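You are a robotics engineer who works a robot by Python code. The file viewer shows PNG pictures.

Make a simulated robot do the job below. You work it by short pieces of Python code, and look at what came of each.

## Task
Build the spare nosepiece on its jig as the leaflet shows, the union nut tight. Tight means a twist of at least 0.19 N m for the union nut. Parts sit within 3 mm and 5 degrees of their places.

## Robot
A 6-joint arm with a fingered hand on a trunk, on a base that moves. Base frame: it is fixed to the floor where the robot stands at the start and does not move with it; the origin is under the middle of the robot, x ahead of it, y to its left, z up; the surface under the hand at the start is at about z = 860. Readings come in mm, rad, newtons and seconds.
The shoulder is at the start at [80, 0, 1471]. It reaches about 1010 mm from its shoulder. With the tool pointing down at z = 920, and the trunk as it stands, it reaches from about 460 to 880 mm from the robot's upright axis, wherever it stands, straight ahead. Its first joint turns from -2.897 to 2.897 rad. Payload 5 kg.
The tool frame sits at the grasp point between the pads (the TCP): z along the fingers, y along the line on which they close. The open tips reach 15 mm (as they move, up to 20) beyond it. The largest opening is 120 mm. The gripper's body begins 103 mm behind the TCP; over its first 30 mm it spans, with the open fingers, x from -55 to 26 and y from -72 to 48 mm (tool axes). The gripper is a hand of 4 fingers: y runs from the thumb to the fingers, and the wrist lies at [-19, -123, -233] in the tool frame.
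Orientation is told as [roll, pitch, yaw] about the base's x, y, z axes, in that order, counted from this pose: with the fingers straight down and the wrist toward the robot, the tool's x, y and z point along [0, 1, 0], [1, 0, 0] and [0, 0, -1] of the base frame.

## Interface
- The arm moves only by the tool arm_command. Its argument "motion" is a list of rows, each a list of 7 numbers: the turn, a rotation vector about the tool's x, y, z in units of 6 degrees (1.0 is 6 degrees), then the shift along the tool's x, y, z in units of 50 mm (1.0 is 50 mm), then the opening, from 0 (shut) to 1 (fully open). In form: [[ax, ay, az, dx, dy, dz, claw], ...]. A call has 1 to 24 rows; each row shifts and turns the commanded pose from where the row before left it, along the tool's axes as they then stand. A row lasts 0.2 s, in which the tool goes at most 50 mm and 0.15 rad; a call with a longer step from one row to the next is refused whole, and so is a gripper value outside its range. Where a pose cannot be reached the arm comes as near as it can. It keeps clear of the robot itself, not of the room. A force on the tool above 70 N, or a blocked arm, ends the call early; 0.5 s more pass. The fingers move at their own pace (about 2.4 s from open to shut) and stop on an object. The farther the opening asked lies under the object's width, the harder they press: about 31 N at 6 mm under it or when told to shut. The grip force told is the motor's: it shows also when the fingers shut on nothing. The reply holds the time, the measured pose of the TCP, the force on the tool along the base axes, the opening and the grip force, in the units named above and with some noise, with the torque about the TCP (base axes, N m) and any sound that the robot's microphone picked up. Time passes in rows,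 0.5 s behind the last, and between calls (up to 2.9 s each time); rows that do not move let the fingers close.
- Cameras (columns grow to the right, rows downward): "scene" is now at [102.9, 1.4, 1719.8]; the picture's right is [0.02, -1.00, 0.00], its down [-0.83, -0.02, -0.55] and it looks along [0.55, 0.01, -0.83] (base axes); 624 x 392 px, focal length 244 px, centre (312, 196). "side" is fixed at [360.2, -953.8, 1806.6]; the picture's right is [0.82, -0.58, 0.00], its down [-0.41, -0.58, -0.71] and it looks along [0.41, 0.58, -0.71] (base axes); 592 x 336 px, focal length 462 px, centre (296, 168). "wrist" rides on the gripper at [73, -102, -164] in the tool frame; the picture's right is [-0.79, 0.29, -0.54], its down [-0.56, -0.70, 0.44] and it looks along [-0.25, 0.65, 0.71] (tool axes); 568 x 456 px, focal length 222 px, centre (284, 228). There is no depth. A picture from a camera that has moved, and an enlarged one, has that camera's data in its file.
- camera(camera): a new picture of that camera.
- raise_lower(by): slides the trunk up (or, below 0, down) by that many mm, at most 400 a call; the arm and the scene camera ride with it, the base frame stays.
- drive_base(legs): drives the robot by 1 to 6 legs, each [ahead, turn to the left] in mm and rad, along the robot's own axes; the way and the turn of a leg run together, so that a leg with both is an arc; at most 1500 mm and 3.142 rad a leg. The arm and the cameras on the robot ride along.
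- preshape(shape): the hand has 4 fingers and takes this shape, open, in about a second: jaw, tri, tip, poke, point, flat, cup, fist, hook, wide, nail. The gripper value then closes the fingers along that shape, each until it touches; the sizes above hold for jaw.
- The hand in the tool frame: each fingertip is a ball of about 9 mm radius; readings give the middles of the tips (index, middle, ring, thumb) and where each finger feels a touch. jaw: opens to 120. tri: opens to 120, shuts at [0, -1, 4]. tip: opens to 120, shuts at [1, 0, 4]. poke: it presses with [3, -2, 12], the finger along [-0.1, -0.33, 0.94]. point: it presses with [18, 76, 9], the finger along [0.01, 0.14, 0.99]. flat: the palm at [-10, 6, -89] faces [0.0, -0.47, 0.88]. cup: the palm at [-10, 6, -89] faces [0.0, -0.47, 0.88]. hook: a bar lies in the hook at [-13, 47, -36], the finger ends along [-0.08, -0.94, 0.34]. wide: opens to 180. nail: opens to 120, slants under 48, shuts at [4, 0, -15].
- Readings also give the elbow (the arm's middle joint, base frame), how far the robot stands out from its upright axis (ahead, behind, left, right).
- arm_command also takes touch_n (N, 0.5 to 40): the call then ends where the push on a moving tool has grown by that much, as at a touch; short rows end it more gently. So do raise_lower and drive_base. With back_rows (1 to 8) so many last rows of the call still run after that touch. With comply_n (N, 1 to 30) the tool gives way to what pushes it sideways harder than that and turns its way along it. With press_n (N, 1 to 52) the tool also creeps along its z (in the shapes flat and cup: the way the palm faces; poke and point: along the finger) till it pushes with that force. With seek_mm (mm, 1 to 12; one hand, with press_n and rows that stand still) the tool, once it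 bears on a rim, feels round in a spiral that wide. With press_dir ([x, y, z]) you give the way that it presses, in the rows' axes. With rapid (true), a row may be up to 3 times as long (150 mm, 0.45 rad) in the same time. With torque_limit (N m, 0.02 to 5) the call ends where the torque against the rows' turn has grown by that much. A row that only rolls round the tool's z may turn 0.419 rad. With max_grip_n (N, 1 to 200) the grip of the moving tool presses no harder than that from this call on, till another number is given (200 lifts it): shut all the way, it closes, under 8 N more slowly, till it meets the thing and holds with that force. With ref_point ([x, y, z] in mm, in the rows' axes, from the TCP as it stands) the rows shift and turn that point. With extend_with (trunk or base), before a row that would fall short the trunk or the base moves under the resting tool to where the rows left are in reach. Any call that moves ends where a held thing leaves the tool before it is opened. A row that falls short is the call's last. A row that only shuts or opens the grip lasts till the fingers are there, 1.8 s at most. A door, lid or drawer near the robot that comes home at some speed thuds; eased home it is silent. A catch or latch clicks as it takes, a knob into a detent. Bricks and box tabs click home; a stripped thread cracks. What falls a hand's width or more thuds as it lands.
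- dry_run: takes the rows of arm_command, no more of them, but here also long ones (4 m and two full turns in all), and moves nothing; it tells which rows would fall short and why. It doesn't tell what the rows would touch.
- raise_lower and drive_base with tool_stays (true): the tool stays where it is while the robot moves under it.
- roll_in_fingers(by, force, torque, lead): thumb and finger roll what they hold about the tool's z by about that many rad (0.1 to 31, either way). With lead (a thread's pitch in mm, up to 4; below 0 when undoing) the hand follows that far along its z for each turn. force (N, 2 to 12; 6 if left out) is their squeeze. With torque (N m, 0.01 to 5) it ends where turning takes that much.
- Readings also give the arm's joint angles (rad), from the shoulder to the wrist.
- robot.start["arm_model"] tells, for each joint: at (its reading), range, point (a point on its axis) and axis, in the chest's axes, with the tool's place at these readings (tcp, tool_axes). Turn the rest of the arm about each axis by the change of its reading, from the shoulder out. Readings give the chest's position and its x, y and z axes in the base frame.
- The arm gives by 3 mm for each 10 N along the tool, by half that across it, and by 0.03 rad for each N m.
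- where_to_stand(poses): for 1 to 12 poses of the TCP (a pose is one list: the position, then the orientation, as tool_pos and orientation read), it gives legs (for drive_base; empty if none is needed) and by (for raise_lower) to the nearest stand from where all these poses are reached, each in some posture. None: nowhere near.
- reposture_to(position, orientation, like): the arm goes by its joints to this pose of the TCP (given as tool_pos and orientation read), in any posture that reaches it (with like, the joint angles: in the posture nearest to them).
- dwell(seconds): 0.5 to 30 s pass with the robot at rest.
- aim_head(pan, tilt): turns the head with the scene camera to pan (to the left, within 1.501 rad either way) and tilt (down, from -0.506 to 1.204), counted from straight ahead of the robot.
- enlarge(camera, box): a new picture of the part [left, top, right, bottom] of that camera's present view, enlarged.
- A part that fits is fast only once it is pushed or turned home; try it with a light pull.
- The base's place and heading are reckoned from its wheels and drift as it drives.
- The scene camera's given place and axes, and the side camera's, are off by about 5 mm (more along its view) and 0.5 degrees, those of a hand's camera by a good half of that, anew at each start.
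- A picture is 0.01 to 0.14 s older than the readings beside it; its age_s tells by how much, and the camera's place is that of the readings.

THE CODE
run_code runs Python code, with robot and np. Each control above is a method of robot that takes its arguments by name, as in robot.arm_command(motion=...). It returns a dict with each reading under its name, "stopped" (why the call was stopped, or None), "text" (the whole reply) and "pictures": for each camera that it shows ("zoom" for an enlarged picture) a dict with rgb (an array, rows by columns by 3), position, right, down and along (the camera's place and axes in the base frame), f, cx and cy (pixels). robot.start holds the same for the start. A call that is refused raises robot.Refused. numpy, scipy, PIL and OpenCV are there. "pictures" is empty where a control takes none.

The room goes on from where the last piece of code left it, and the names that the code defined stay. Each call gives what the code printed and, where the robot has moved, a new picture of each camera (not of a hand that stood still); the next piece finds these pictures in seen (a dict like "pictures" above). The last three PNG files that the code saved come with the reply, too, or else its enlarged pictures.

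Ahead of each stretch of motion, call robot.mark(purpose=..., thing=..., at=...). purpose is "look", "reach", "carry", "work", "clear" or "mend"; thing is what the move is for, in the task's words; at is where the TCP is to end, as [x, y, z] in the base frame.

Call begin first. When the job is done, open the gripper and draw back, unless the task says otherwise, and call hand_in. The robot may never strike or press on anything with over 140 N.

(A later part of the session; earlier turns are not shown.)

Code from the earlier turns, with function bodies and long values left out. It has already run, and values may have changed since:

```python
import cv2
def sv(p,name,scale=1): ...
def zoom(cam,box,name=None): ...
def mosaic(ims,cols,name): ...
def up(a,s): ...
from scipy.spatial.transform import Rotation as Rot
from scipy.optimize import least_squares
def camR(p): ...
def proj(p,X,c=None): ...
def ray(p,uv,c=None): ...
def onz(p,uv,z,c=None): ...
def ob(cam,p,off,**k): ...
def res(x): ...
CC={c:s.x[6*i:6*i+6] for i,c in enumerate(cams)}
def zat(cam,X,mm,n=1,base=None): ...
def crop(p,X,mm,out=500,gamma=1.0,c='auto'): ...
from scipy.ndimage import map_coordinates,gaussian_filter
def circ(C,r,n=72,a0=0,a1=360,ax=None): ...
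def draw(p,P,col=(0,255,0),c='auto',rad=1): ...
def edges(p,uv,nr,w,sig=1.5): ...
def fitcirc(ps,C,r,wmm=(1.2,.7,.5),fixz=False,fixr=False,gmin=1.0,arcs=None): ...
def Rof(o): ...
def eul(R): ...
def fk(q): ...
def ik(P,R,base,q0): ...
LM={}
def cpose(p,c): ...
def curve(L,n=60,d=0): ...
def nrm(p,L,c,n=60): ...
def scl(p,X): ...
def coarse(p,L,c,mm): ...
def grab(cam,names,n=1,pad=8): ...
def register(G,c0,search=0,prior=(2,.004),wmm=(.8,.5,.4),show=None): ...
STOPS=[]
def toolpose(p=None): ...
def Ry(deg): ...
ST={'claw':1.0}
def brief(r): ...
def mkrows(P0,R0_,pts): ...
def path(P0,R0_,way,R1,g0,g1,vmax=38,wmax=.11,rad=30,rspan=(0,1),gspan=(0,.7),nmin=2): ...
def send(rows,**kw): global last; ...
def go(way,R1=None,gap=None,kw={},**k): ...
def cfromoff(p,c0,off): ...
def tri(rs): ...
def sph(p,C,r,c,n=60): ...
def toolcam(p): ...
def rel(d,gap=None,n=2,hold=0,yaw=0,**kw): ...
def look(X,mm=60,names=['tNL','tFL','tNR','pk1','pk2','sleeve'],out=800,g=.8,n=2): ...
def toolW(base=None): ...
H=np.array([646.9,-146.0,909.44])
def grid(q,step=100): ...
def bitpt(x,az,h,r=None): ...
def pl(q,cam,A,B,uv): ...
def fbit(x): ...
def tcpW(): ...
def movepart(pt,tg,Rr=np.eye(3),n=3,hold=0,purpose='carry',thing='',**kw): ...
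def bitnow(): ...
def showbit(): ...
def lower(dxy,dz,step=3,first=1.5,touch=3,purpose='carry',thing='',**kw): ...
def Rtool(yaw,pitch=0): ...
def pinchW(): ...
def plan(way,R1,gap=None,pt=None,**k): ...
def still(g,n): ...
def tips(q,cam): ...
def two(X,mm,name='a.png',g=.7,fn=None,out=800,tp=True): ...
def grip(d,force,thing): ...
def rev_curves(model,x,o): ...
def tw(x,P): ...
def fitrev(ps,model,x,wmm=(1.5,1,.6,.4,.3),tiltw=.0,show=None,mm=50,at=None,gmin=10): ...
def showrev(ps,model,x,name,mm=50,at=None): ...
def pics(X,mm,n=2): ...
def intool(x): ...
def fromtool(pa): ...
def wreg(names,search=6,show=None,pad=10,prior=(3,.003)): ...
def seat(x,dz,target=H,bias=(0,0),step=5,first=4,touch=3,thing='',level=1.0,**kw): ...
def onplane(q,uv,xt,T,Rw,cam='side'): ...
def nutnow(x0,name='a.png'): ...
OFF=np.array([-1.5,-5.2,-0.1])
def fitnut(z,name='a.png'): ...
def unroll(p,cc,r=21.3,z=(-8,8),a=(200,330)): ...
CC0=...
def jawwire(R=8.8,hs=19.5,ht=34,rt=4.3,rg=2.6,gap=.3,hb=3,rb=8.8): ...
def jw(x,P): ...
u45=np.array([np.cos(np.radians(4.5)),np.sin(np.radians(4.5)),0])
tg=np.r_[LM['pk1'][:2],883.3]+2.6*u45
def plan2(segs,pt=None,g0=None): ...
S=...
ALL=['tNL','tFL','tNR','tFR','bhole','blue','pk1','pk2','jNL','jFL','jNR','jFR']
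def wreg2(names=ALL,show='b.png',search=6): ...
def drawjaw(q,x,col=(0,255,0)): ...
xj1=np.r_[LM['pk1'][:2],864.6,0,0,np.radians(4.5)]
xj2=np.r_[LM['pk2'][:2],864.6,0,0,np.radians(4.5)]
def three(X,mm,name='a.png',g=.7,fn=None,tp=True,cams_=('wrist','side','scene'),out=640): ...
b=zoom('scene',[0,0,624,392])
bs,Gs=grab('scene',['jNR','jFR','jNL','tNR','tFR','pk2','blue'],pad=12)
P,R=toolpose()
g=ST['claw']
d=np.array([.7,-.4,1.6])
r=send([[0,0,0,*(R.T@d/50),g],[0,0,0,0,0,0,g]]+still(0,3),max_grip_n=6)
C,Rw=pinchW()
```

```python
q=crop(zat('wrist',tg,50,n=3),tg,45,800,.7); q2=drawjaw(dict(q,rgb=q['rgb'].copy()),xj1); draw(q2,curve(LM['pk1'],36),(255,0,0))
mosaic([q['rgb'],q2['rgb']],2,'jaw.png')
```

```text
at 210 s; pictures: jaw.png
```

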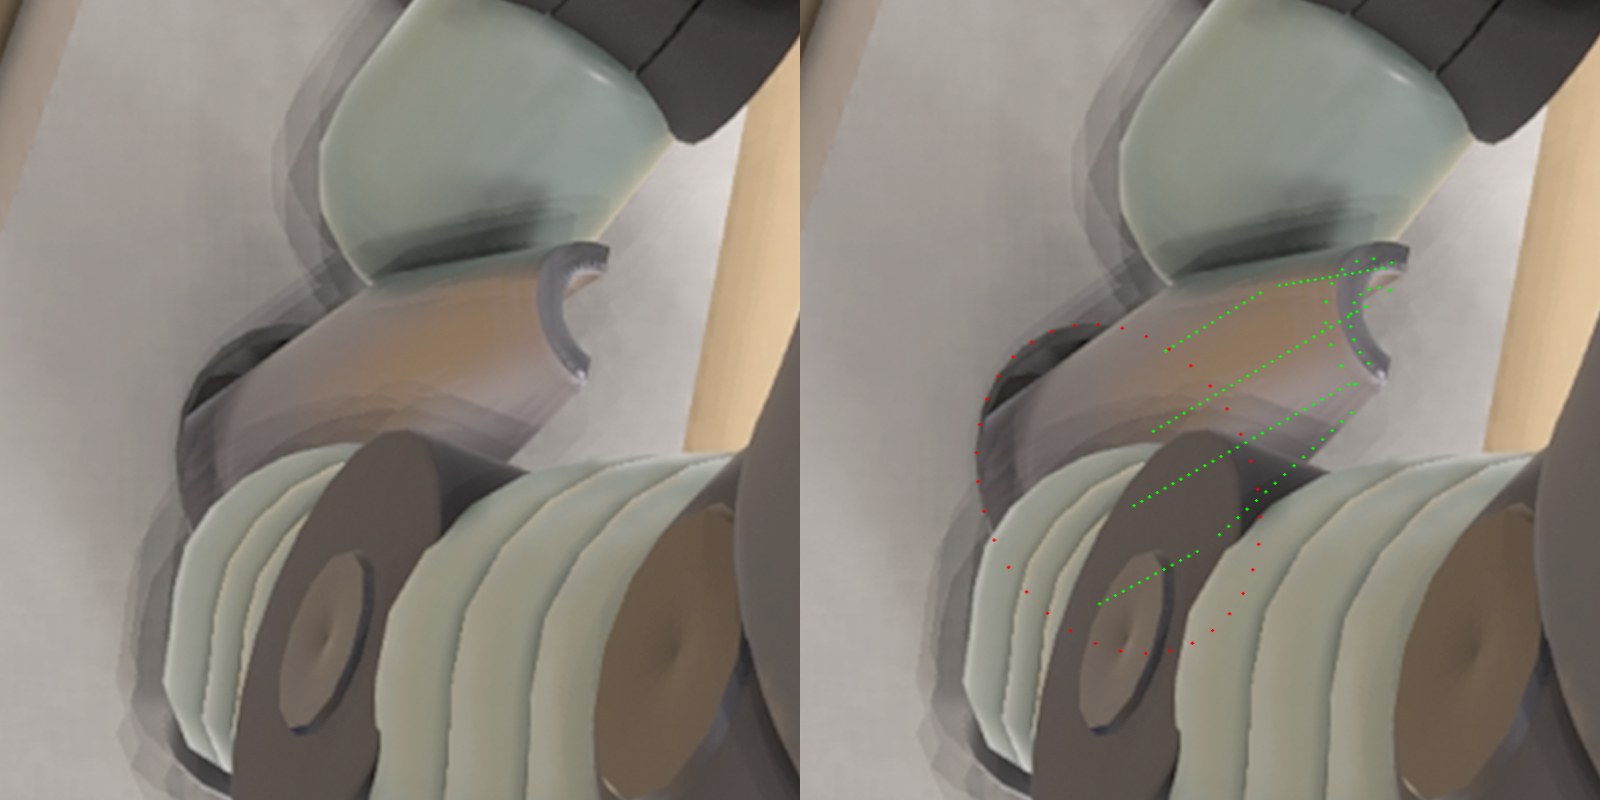

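```python
v45=np.array([-u45[1],u45[0],0])
def jaw_intool(x):
    Pw,Rw=toolW(); return Rw.T@(x[:3]-Pw),Rw.T@(Rot.from_rotvec([x[3],x[4],0])*Rot.from_euler('z',x[5])).as_matrix()
def jaw_fromtool(h):
    Pw,Rw=toolW(); Rj=Rw@h[1]; a=Rj[:,2]; rv=np.cross([0,0,1.],a); n=np.linalg.norm(rv); rv=rv/max(n,1e-9)*np.arcsin(n)
    M=Rot.from_rotvec(rv).as_matrix().T@Rj; return np.r_[Pw+Rw@h[0],rv[:2],np.arctan2(M[1,0],M[0,0])]
hj=jaw_intool(xj1); C,Rw=pinchW(); B0=xj1[:3]; R1=Rot.from_euler('z',90,degrees=True).as_matrix()@Rw
top=H+7*v45+[0,0,50]
S=plan2([([B0+[0,0,45],[B0[0]-50,B0[1]+15,H[2]+76],top+[0,0,26],top],R1,None,dict(vmax=30,rad=22,rspan=(.1,.92),wmax=.145))],pt=hj[0])
robot.mark(purpose='carry',thing='first jaw',at=S[0][1]); r=send(S[0][0])
JN=['jNL','jFL','jNR','tNL','tFL','bhole','blue']
base,c=wreg2(JN,show=None); xp=jaw_fromtool(hj); print(xp[:3]-H,np.degrees(xp[3:]))
PJ=pics(xp[:3]+[0,0,14],60,n=3)
Q=[crop(p,xp[:3]+[0,0,14],55,800,.7) for p in PJ]
mosaic([grid(q) for q in Q]+[drawjaw(dict(q,rgb=q['rgb'].copy()),xp)['rgb'] for q in Q],2,'jaw.png')
```

```text
[20] every row is in reach
stopped None; t 214.3; tool_pos [640.5, -140.7, 984.3]; orientation [-0.004, -0.042, 0.008]; contact_force [-0.7, 0.3, -0.1]; moment [0.0, -0.02, 0.02]; finger_gap 13.0; grasp_force 5.7; 
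index [2.6, 15.2, 5.5] thumb [0.5, -16.0, 4.7] mid [-10.4, -2.6, -69.8]
  > touch: [[-0.5, 8.0, 6.1], -, -, [-2.1, -9.2, 4.8]]
  > joints allow a turn about the tool's z of: [1.222, -1.222]
reg [-3.8  -3.42 -1.81] [ 0.06  0.27 -0.2 ] {'jNL': 0.06, 'jFL': 0.07, 'jNR': 0.07, 'tNL': 0.02, 'tFL': 0.03, 'bhole': 0.07, 'blue': 0.07}
reg [-3.79 -3.39 -1.81] [ 0.06  0.27 -0.2 ] {'jNL': 0.05, 'jFL': 0.07, 'jNR': 0.07, 'tNL': 0.02, 'tFL': 0.03, 'bhole': 0.06, 'blue': 0.06}
[ 0.47  5.26 49.43] [-0.2   0.06 94.44]
at 214 s; pictures: scene, wrist, side, jaw.png
```

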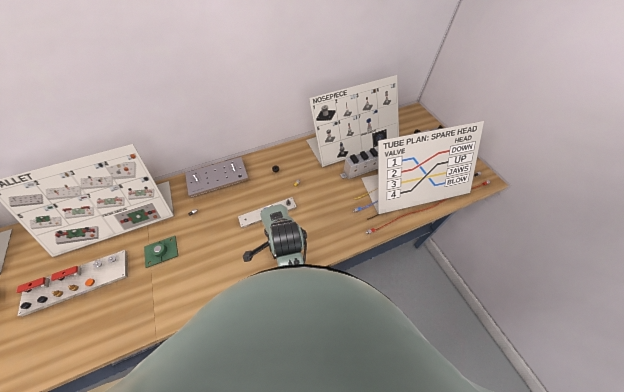

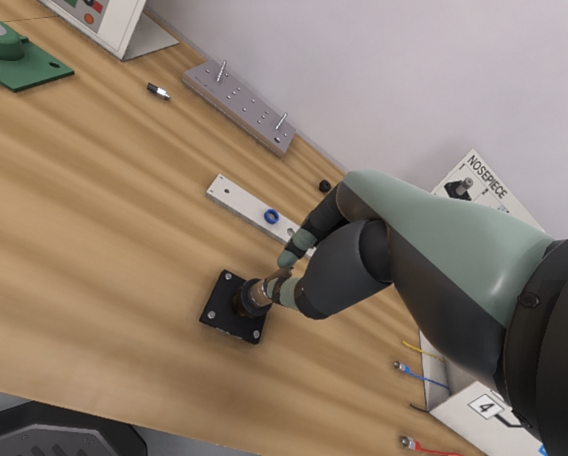

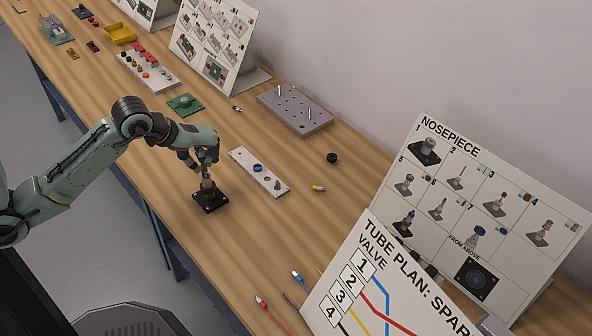

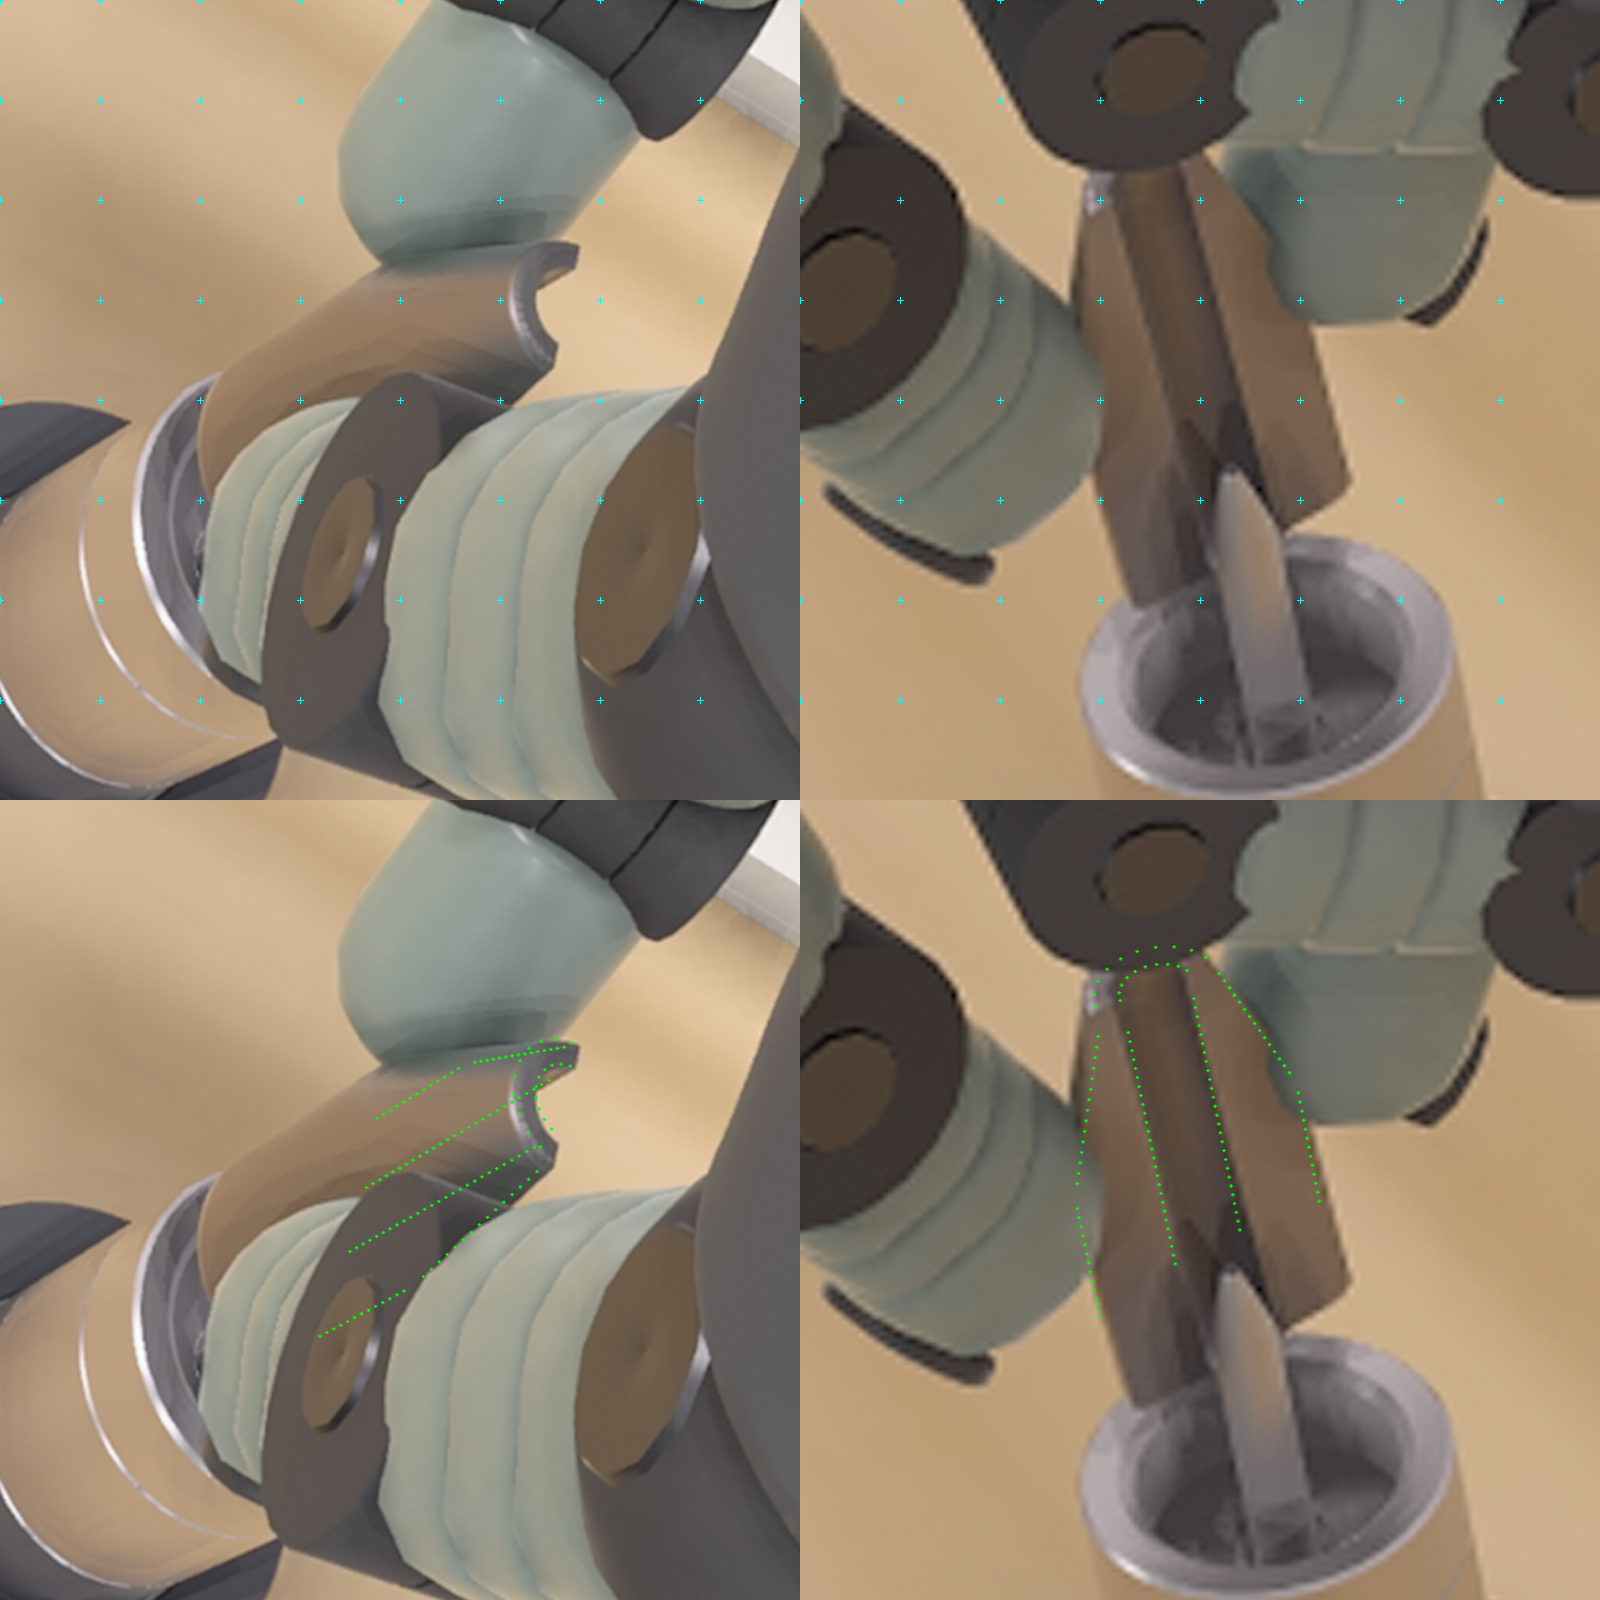

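```python
JR,JHS,JHT,JRT,JRG,JG=8.9,19.5,34.0,4.35,2.6,.2
def jaw_edges(x,o):
    Rj=(Rot.from_rotvec([x[3],x[4],0])*Rot.from_euler('z',x[5])).as_matrix(); v=Rj.T@(o-x[:3]); P=[];T=[]
    def seg(a,b):
        a,b=np.array(a,float),np.array(b,float); n=max(3,int(np.linalg.norm(b-a)/.4)); t=np.linspace(.1,.9,n)[:,None]; P.append(a+(b-a)*t); T.append(np.tile((b-a)/np.linalg.norm(b-a),(n,1)))
    def arc(r,h,t):
        if len(t): P.append(np.stack([r*np.cos(t),r*np.sin(t),h+0*t],1)); T.append(np.stack([-np.sin(t),np.cos(t),0*t],1))
    flat=v[0]<JG; k=(JR-JRT)/(JHT-JHS); az=np.arctan2(v[1],v[0]); D=np.hypot(v[0],v[1])
    for s in(1,-1):
        if flat or s*v[1]>JR: seg([JG,s*JR,0],[JG,s*JR,JHS])
        if flat or s*v[1]-JR+k*(v[2]-JHS)>0: seg([JG,s*JR,JHS],[JG,s*JRT,JHT])
        if flat: seg([JG,s*JRG,0],[JG,s*JRG,JHT]); seg([JG,s*JRG,0],[JG,s*JR,0])
        seg([JG,s*JRG,JHT],[JG,s*JRT,JHT])
        t=az+s*np.arccos(JR/D)
        if np.cos(t)>.08: seg([JR*np.cos(t),JR*np.sin(t),0],[JR*np.cos(t),JR*np.sin(t),JHS])
        cc=(JR-k*(v[2]-JHS))/D
        if abs(cc)<1:
            t=az+s*np.arccos(cc)
            if np.cos(t)>.08: seg([JR*np.cos(t),JR*np.sin(t),JHS],[JRT*np.cos(t),JRT*np.sin(t),JHT])
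    t=np.linspace(-1.4,1.4,30); arc(JRT,JHT,t); arc(JRG,JHT,t[::2])
    t=np.linspace(-1.5,1.5,60); arc(JR,0,t[np.cos(t-az)*D>JR+5])
    return np.concatenate(P),np.concatenate(T)
def fingermask(p,uv):
    im=gaussian_filter(p['rgb'].astype(float),(2,2,0)); c=np.stack([map_coordinates(im[...,k],[uv[:,1],uv[:,0]],order=1,mode='nearest') for k in range(3)],1)
    return c[:,1]>c[:,0]*1.03
def fitjaw(ps,x,wmm=(1,.7,.5,.35,.25),name='jaw.png',mm=50,pts=[],masks=None):
    x=np.array(x,float); x0=x.copy()
    for w in wmm:
        D=[]
        for i,p in enumerate(ps):
            cc=CC[p['cam']]; P,T=jaw_edges(x,cpose(p,cc)[0]); uv=proj(p,jw(x,P),cc); t=proj(p,jw(x,P+.02*T),cc)-uv
            nr=np.stack([t[:,1],-t[:,0]],1); nr/=np.linalg.norm(nr,axis=1)[:,None]; sc=scl(p,x)
            e,g=edges(p,uv,nr,w*sc,sig=max(.7,.08*sc)); ok=(g*sc>8)&~(fingermask(p,uv+nr*.5*sc)&fingermask(p,uv-nr*.5*sc))
            if masks and masks[i] is not None:
                q,polys=masks[i]; u2=proj(q,jw(x,P),cc)
                for poly in polys: ok&=np.array([cv2.pointPolygonTest(np.array(poly,np.float32),(float(a),float(b)),False)<0 for a,b in u2])
            D.append((p,cc,P,e,nr,ok,sc))
        def f(y):
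            r=[(((proj(p,jw(y,P),cc)-e)*nr).sum(1)/sc)[ok] for p,cc,P,e,nr,ok,sc in D]+[(y[3:]-x0[3:])*.1]
            r+=[2*(proj(q,jw(y,np.array(Pj,float)),CC[q['cam']])-uv)/scl(q,y) for q,Pj,uv in pts]
            return np.concatenate(r)
        s=least_squares(f,x,loss='cauchy',f_scale=max(.08,w*.2),x_scale=[1,1,1,.05,.05,.1]); x=s.x
    print('jaw',x[:3]-H,'tilt,yaw',np.degrees(x[3:]),'inl',round(float(np.mean(abs(s.fun)<.15)),2))
    if name:
        ims=[]
        for (p,cc,P,e,nr,ok,sc) in D:
            q=crop(p,x[:3]+[0,0,16],mm,800,.7); draw(q,jw(x,P[ok][::2])); ims.append(q['rgb'])
        mosaic(ims,len(ims),name)
    return x
pts=[(Q[0],[JG,-JRT,JHT],(578,245)),(Q[0],[JG,JRT,JHT],(554,365)),(Q[0],[JG,-JRG,JHT],(577,268)),(Q[0],[JG,JRG,JHT],(558,343)),(Q[1],[JG,JR,0],(338,611)),(Q[1],[JG,-JR,0],(552,483))]
s=least_squares(lambda y:np.concatenate([proj(q,jw(y,np.array(Pj,float)),CC[q['cam']])-uv for q,Pj,uv in pts]),xp,x_scale=[1,1,1,.05,.05,.1]); print(s.x[:3]-H,np.degrees(s.x[3:]),s.fun.round(1))
mk=[(Q[0],[[(195,500),(240,420),(350,392),(410,365),(520,400),(800,380),(800,800),(195,800)]]),(Q[1],[[(150,0),(480,0),(400,160),(290,180),(150,150)],[(0,200),(260,290),(308,390),(295,480),(0,600)],[(405,460),(490,470),(520,700),(430,700)],[(460,200),(700,200),(700,330),(505,330),(460,270)]])]
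xj=fitjaw(PJ,s.x,wmm=(.6,.4,.3,.25),pts=pts,masks=mk)
xb_,m,_=fitcirc(PJ[1:],[*H[:2],951.5],10.2,wmm=(.6,.4),fixz=True); print('bore (side cam)',xb_[:3]-H,xb_[3])
```

```text
[-0.45 -0.77 54.5 ] [-13.81  -3.79  95.96] [ 1.2  0.3  0.2  0.8 -2.7  1.   1.3 -2.  -1.1  0.9  1.1 -0.9]
jaw [ 0.05 -1.12 54.38] tilt,yaw [-14.    -4.2   92.49] inl 0.84
bore (side cam) [-0.21  0.44 42.06] 10.137311425856709
at 214 s; pictures: jaw.png
```

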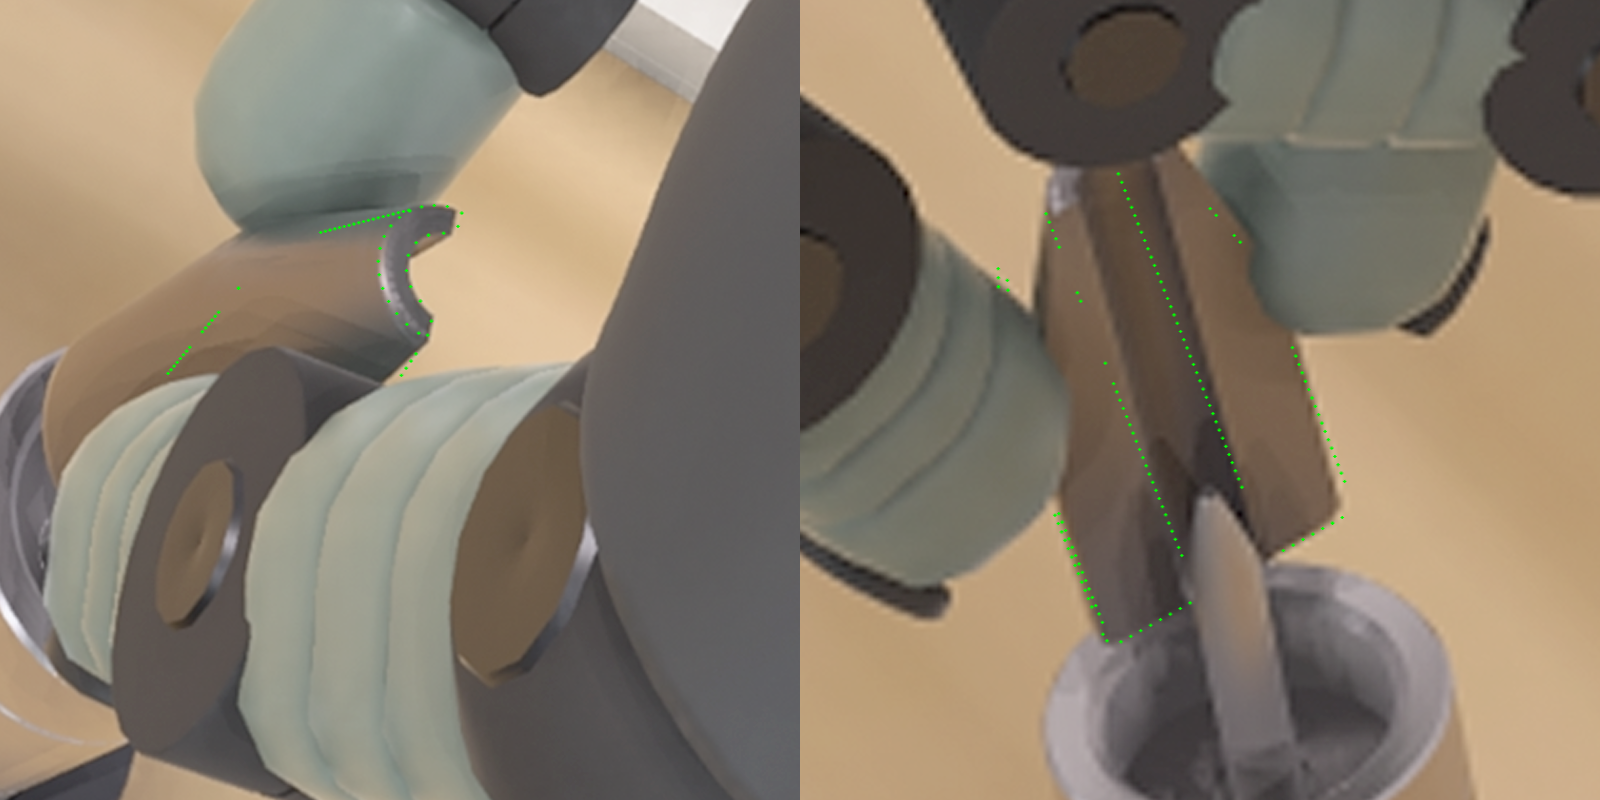

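```python
pr=np.array([.3,.3,.3,30,10,10])
s=least_squares(lambda y:np.concatenate([proj(q,jw(y,np.array(Pj,float)),CC[q['cam']])-uv for q,Pj,uv in pts]+[(y-xp)*pr*10]),xp,x_scale=[1,1,1,.05,.05,.1]); print(s.x[:3]-H,np.degrees(s.x[3:]),s.fun.round(1))
xj=fitjaw(PJ,s.x,wmm=(1,.8,.6,.4,.3,.25),pts=[],masks=mk)
```

```text
[ 1.49  4.71 48.79] [-0.34 -1.23 96.15] [ 0.1  2.8  1.2 -1.2 -3.4  2.6  1.9 -3.1 -1.1 -2.   0.7  0.8  3.  -1.6 -1.9 -0.7 -2.3  3. ]
jaw [ 1.05  4.04 50.07] tilt,yaw [-2.43 -1.74 91.77] inl 0.92
at 214 s; pictures: jaw.png
```

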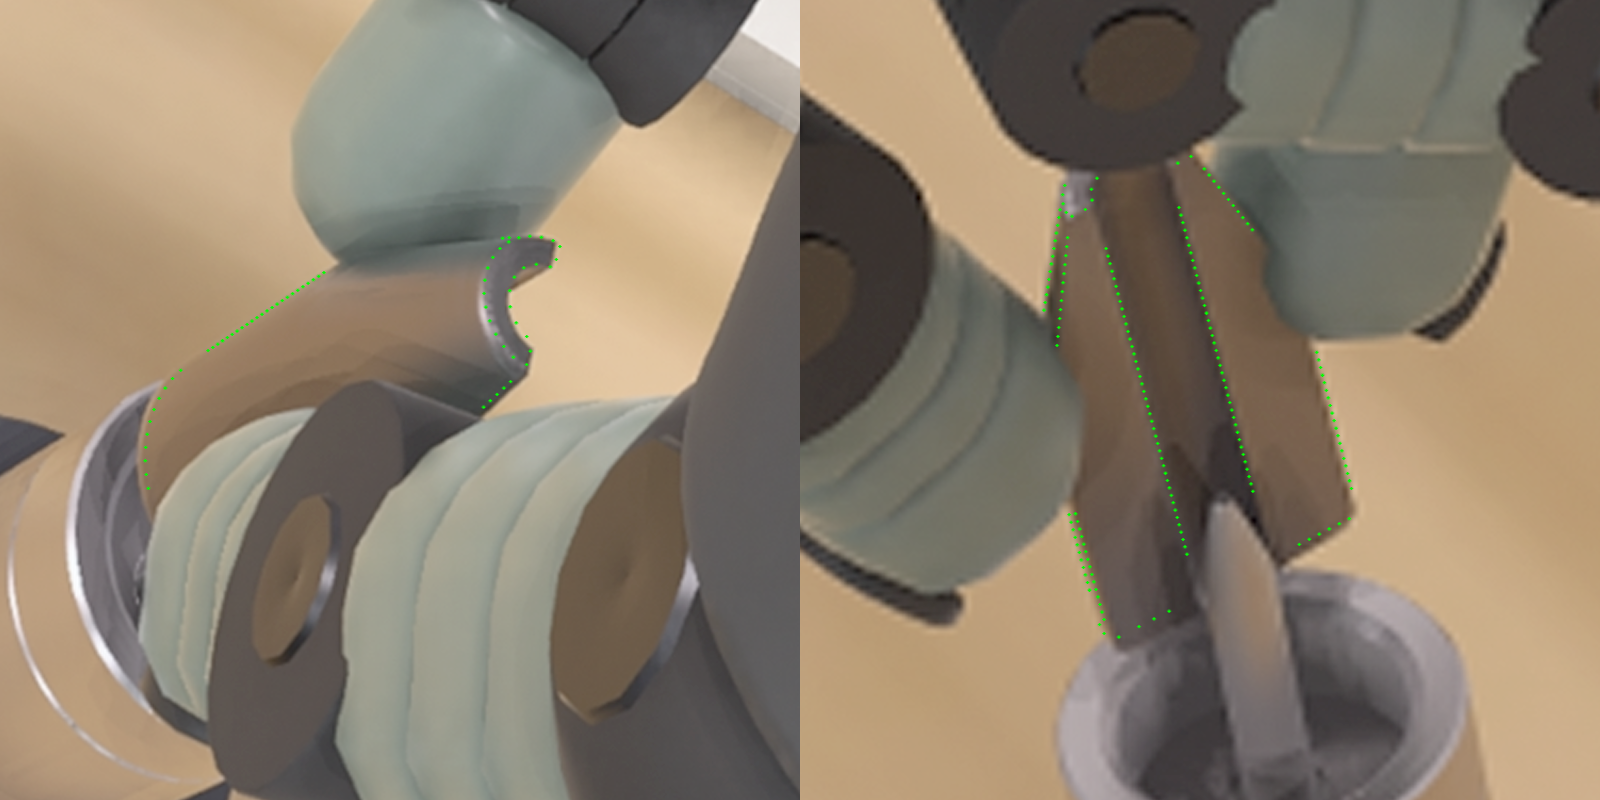

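```python
JD=np.array([8.9,19.5,33.8,4.4,2.6,.2,-.9,8.0,0.])   # R, shoulder, top, r top, groove, gap, foot z, foot r, end of cylinder
def jaw_edges2(x,o,d,dv=None):
    R,HS,HT,RT,RG,G,HB,RB,HC=d; R_,HS_,HT_,RT_=(JD if dv is None else dv)[:4]
    Rj=(Rot.from_rotvec([x[3],x[4],0])*Rot.from_euler('z',x[5])).as_matrix(); v=Rj.T@(o-x[:3]); P=[];T=[]
    def seg(a,b,n):
        a,b=np.array(a,float),np.array(b,float); t=np.linspace(.12,.88,n)[:,None]; P.append(a+(b-a)*t); T.append(np.tile((b-a)/np.linalg.norm(b-a),(n,1)))
    def arc(r,h,t):
        if len(t): P.append(np.stack([r*np.cos(t),r*np.sin(t),h+0*t],1)); T.append(np.stack([-np.sin(t),np.cos(t),0*t],1))
    flat=v[0]<0; k=(R_-RT_)/(HT_-HS_); az=np.arctan2(v[1],v[0]); D=np.hypot(v[0],v[1])
    for s in(1,-1):
        if flat or s*v[1]>R_: seg([G,s*R,HC],[G,s*R,HS],40)
        if flat or s*v[1]-R_+k*(v[2]-HS_)>0: seg([G,s*R,HS],[G,s*RT,HT],32)
        if flat: seg([G,s*RG,HB],[G,s*RG,HT],50); seg([G,s*RG,HB],[G,s*RB,HB],16)
        seg([G,s*RG,HT],[G,s*RT,HT],8)
        t=az+s*np.arccos(R_/D)
        if np.cos(t)>.15: seg([R*np.cos(t),R*np.sin(t),HC],[R*np.cos(t),R*np.sin(t),HS],40)
        cc=(R_-k*(v[2]-HS_))/D
        if abs(cc)<1:
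            t=az+s*np.arccos(cc)
            if np.cos(t)>.15: seg([R*np.cos(t),R*np.sin(t),HS],[RT*np.cos(t),RT*np.sin(t),HT],32)
    t=np.linspace(-1.4,1.4,30); arc(RT,HT,t); arc(RG,HT,t[::2])
    t=np.linspace(-1.5,1.5,60); arc(R,HC,t[np.cos(t-az)*D>R_+5])
    return np.concatenate(P),np.concatenate(T)
def fitjaw2(ps,x,wmm=(.8,.6,.4,.3,.25),name='jaw.png',mm=50,masks=None,free=False,pw=.1,hmin=None):
    global JD
    x=np.array(x,float); x0=x.copy(); d=JD.copy(); d0=JD.copy()
    for w in wmm:
        D=[]; xf=x.copy()
        for i,p in enumerate(ps):
            cc=p.get('cc',CC[p['cam']]); o=cpose(p,cc)[0]; P,T=jaw_edges2(xf,o,d); uv=proj(p,jw(x,P),cc); t=proj(p,jw(x,P+.02*T),cc)-uv
            nr=np.stack([t[:,1],-t[:,0]],1); nr/=np.linalg.norm(nr,axis=1)[:,None]; sc=scl(p,x)
            e,g=edges(p,uv,nr,w*sc,sig=max(.7,.08*sc)); ok=(g*sc>8)&~(fingermask(p,uv+nr*.5*sc)&fingermask(p,uv-nr*.5*sc))
            if hmin is not None: ok&=P[:,2]>hmin
            if masks and masks[i] is not None:
                q,polys=masks[i]; u2=proj(q,jw(x,P),cc)
                for poly in polys: ok&=np.array([cv2.pointPolygonTest(np.array(poly,np.float32),(float(a),float(b)),False)<0 for a,b in u2])
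            D.append((p,cc,o,P,e,nr,ok,sc))
        def f(y):
            r=[(((proj(p,jw(y[:6],jaw_edges2(xf,o,y[6:])[0] if free else P),cc)-e)*nr).sum(1)/sc)[ok] for p,cc,o,P,e,nr,ok,sc in D]+[(y[3:6]-x0[3:])*pw]
            if free: r.append((y[6:]-d0)*np.array([1,1,1,1,1,2,.3,1,5])*.5)
            return np.concatenate(r)
        s=least_squares(f,np.r_[x,d] if free else x,loss='cauchy',f_scale=max(.07,w*.2),x_scale='jac'); x=s.x[:6]
        if free: d=s.x[6:]
    print('jaw',x[:3]-H,'tilt,yaw',np.degrees(x[3:]),'inl',round(float(np.mean(abs(s.fun)<.12)),2),d if free else '')
    if name:
        ims=[]
        for (p,cc,o,P,e,nr,ok,sc) in D:
            q=crop(p,x[:3]+[0,0,16],mm,800,.7,c=cc); draw(q,jw(x,P[ok][::2]),c=cc); ims.append(q['rgb'])
        mosaic(ims,min(2,len(ims)),name)
    return (x,d) if free else x
xj,d=fitjaw2(PJ,xj,masks=mk,free=True)
x_,d_=fitjaw2(PJ,xj+[0,0,0,0,0,.07],masks=mk,free=True,name=None)
```

```text
jaw [ 1.19  3.96 49.9 ] tilt,yaw [-2.26 -2.02 94.66] inl 0.92 [ 8.92 19.49 34.26  4.58  2.72  0.41 -1.12  8.   -1.2 ]
jaw [ 1.24  3.91 48.7 ] tilt,yaw [-2.22 -2.01 94.67] inl 0.91 [ 8.92 20.54 35.46  4.62  2.72  0.44  0.04  8.   -0.  ]
at 214 s; pictures: jaw.png
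```

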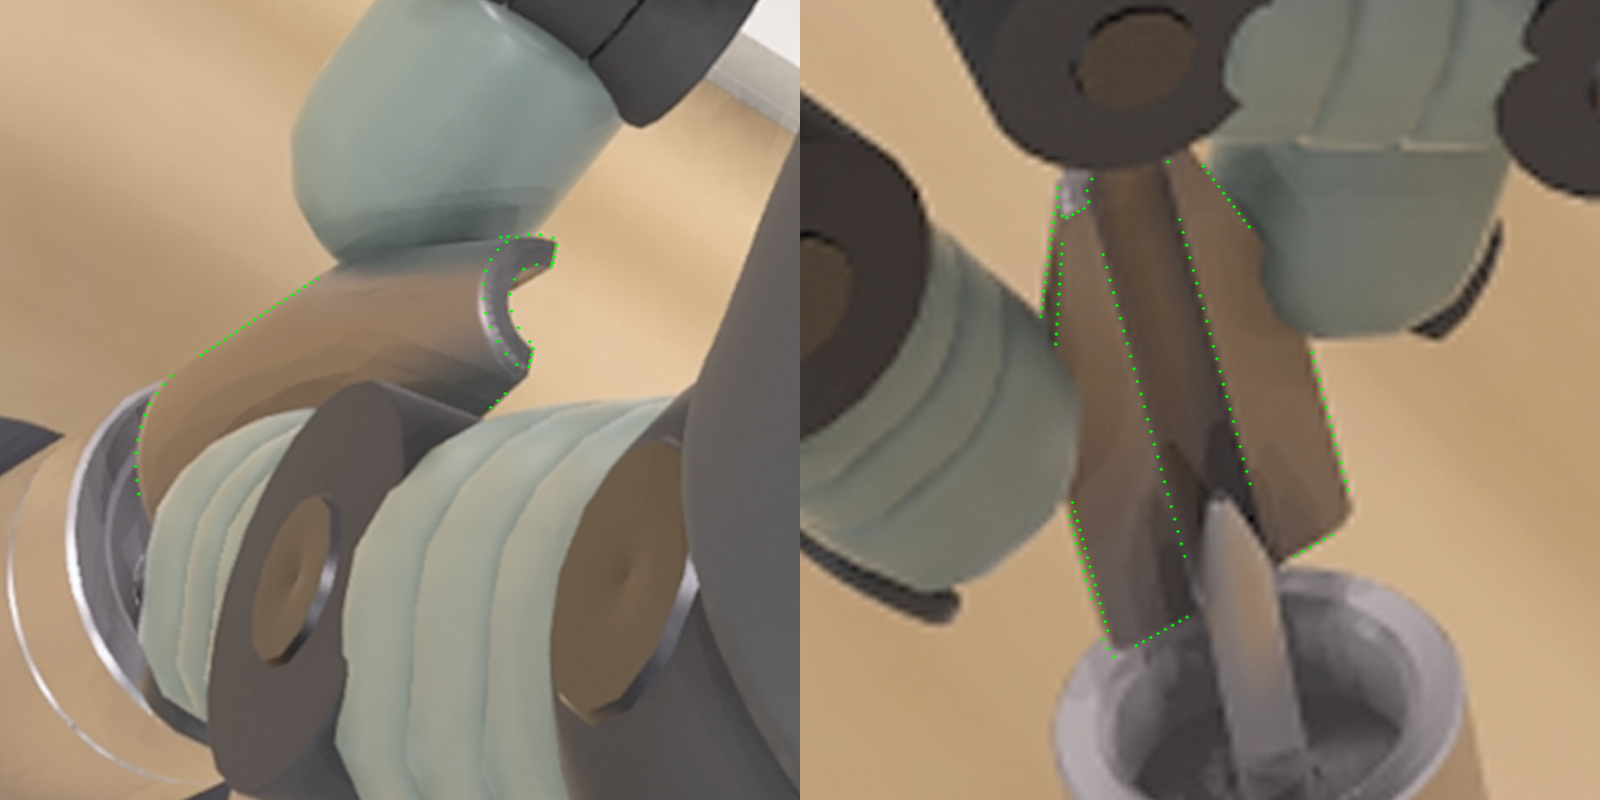

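```python
JD=np.array([8.92,20.5,35.45,4.6,2.72,.42,0,8,0.]); xj=x_
xs=fitrev(PJ,[('near',12.85,40.9),('near',10.2,41.3),('near',12.9,33),('near',12.9,16.5)],[*H[:2],910.2,0,0],wmm=(.6,.4,.3),tiltw=300); AX=np.r_[xs[:2],H[2]]; print('axis',AX-H)
def Rjaw(x): return (Rot.from_rotvec([x[3],x[4],0])*Rot.from_euler('z',x[5])).as_matrix()
def Rz(a): return Rot.from_euler('z',a,degrees=True).as_matrix()
hj=jaw_intool(xj)
r=movepart(xj[:3],AX+.55*v45+[0,0,44.5],Rz(94.5)@Rjaw(xj).T,n=3,thing='first jaw')
base,c=wreg2(JN,show=None); xp=jaw_fromtool(hj); print(xp[:3]-AX,np.degrees(xp[3:]))
PJ=pics(xp[:3]+[0,0,14],60,n=3); xq=fitjaw2(PJ,xp,wmm=(.5,.35,.25),pw=2); print(xq[:3]-AX)
```

```text
fit [ 646.56 -145.36  910.37] tilt [0.62 0.01] inliers 0.83
axis [-0.34  0.64  0.  ]
tcp shift [-0.72 -3.71 -4.13]
stopped None; t 215.4; tool_pos [640.8, -143.1, 980.5]; orientation [0.032, -0.012, 0.006]; contact_force [0.7, -0.7, -0.9]; moment [-0.01, -0.04, 0.02]; finger_gap 13.0; grasp_force 6.1; 
index [2.6, 15.2, 5.5] thumb [0.5, -16.0, 4.7] mid [-10.4, -2.6, -69.8]
  > touch: [[-1.3, 7.8, 6.1], -, -, [-2.3, -8.8, 5.0]]
  > joints allow a turn about the tool's z of: [1.222, -1.222]
reg [-3.91 -3.86 -2.4 ] [ 0.18  0.26 -0.14] {'jNL': 0.06, 'jFL': 0.07, 'jNR': 0.07, 'tNL': 0.02, 'tFL': 0.04, 'bhole': 0.06, 'blue': 0.07}
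reg [-3.9  -3.83 -2.39] [ 0.19  0.26 -0.14] {'jNL': 0.06, 'jFL': 0.07, 'jNR': 0.07, 'tNL': 0.02, 'tFL': 0.05, 'bhole': 0.06, 'blue': 0.07}
[-0.35  0.44 45.35] [-0.27 -0.41 94.71]
jaw [-0.39  1.17 45.19] tilt,yaw [-0.02 -0.68 95.16] inl 0.81 
[-0.06  0.53 45.19]
at 215 s; pictures: scene, wrist, side, jaw.png
```

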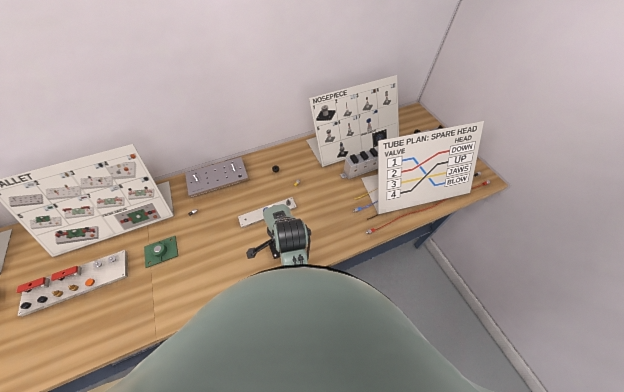

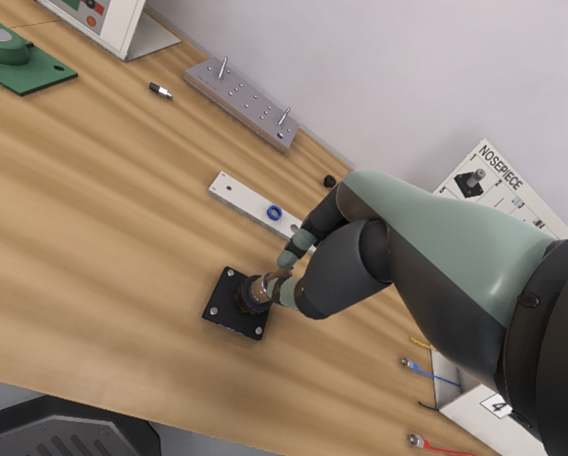

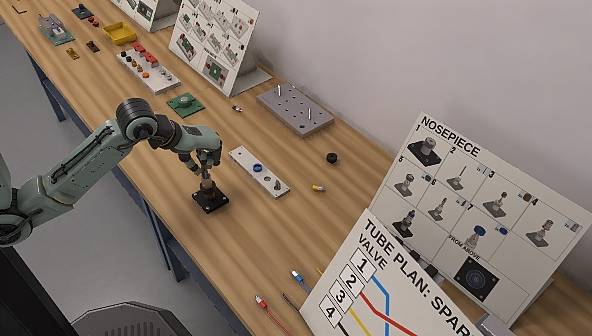

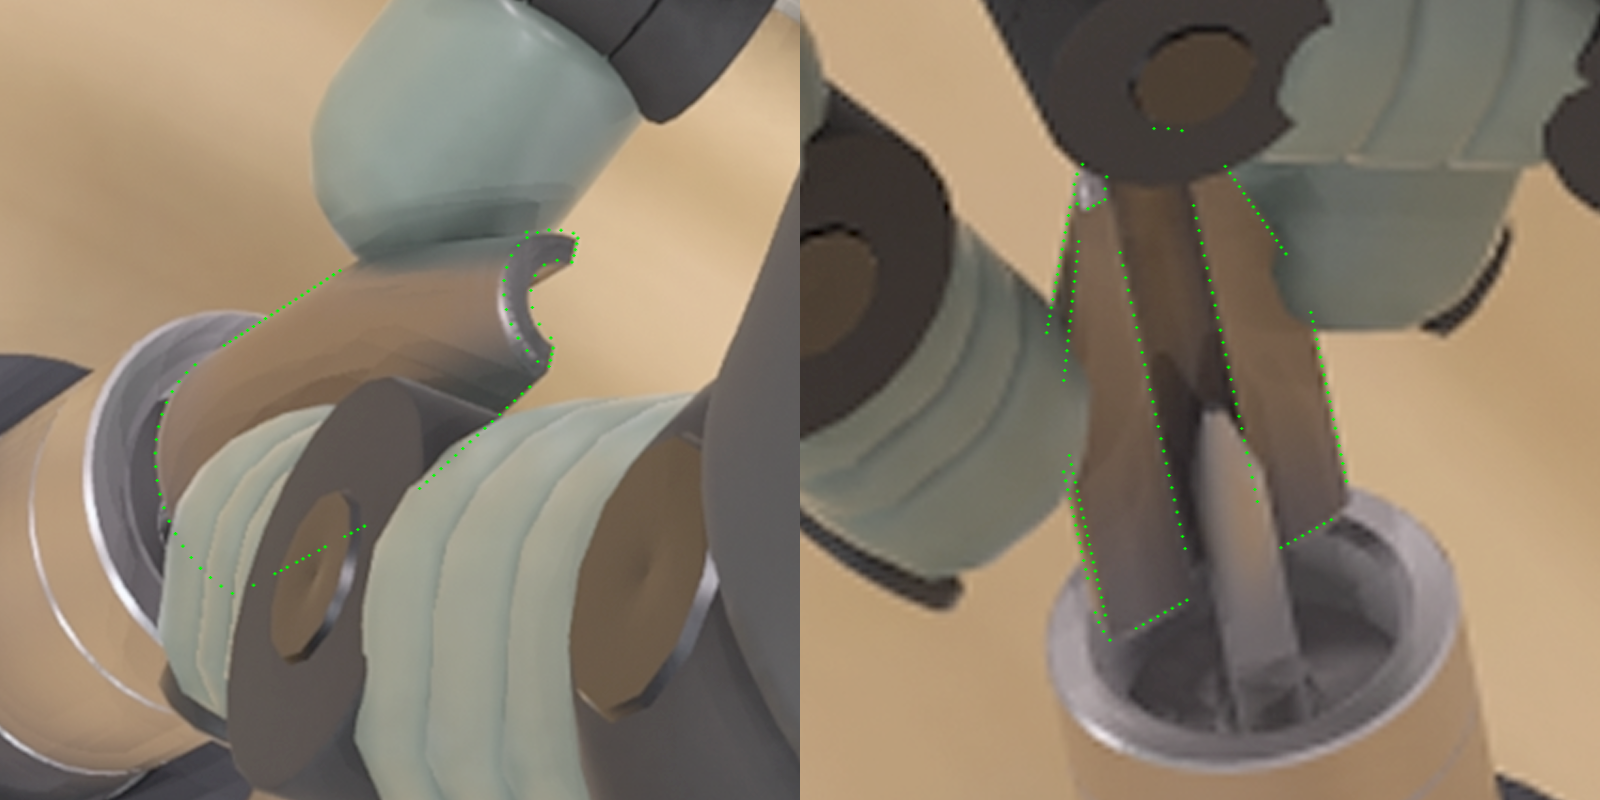

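```python
AX=H+[-.3,.25,0]; hj=jaw_intool(xq)
r=lower([.1,-.6],13,step=1.5,first=1,touch=2,thing='first jaw')
base,c=wreg2(JN,show=None); xp=jaw_fromtool(hj); print(xp[:3]-AX,np.degrees(xp[3:]))
PJ=pics(xp[:3]+[0,0,14],60,n=3); xq=fitjaw2(PJ,xp,wmm=(1,.7,.5,.35,.25),pw=2,hmin=8); print(xq[:3]-AX)
```

```text
stopped stopped in row 9: the force on the tool changed by as much as was asked; the commanded pose now lies on the row's line, as far along as the tool got; t 217.8; tool_pos [639.8, -144.0, 971.0]; orientation [0.03, -0.013, 0.005]; contact_force [-0.5, 0.4, 1.1]; moment [0.01, -0.01, 0.04]; finger_gap 10.7; grasp_force 5.7; 
index [2.6, 15.2, 5.5] thumb [1.1, -15.3, 2.6] mid [-10.4, -2.6, -69.8]
  > touch: [[-1.3, 9.4, 5.2], -, -, [-0.5, -7.7, 4.9]]
  > joints allow a turn about the tool's z of: [1.222, -1.222]
  > stopped in row 9: the force on the tool changed by as much as was asked; the commanded pose now lies on the row's line, as far along as the tool got
reg [-2.73 -4.26 -1.39] [ 0.09  0.16 -0.22] {'jNL': 0.06, 'jFL': 0.07, 'jNR': 0.07, 'tNL': 0.03, 'tFL': 0.04, 'bhole': 0.06, 'blue': 0.07}
reg [-2.71 -4.21 -1.39] [ 0.1   0.15 -0.22] {'jNL': 0.06, 'jFL': 0.06, 'jNR': 0.07, 'tNL': 0.03, 'tFL': 0.04, 'bhole': 0.06, 'blue': 0.07}
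[ 0.08  0.6  34.94] [-0.03 -0.66 95.16]
jaw [-0.61  0.33 34.67] tilt,yaw [-1.01  1.48 91.71] inl 0.88 
[-0.31  0.08 34.67]
at 218 s; pictures: scene, wrist, side, jaw.png
```

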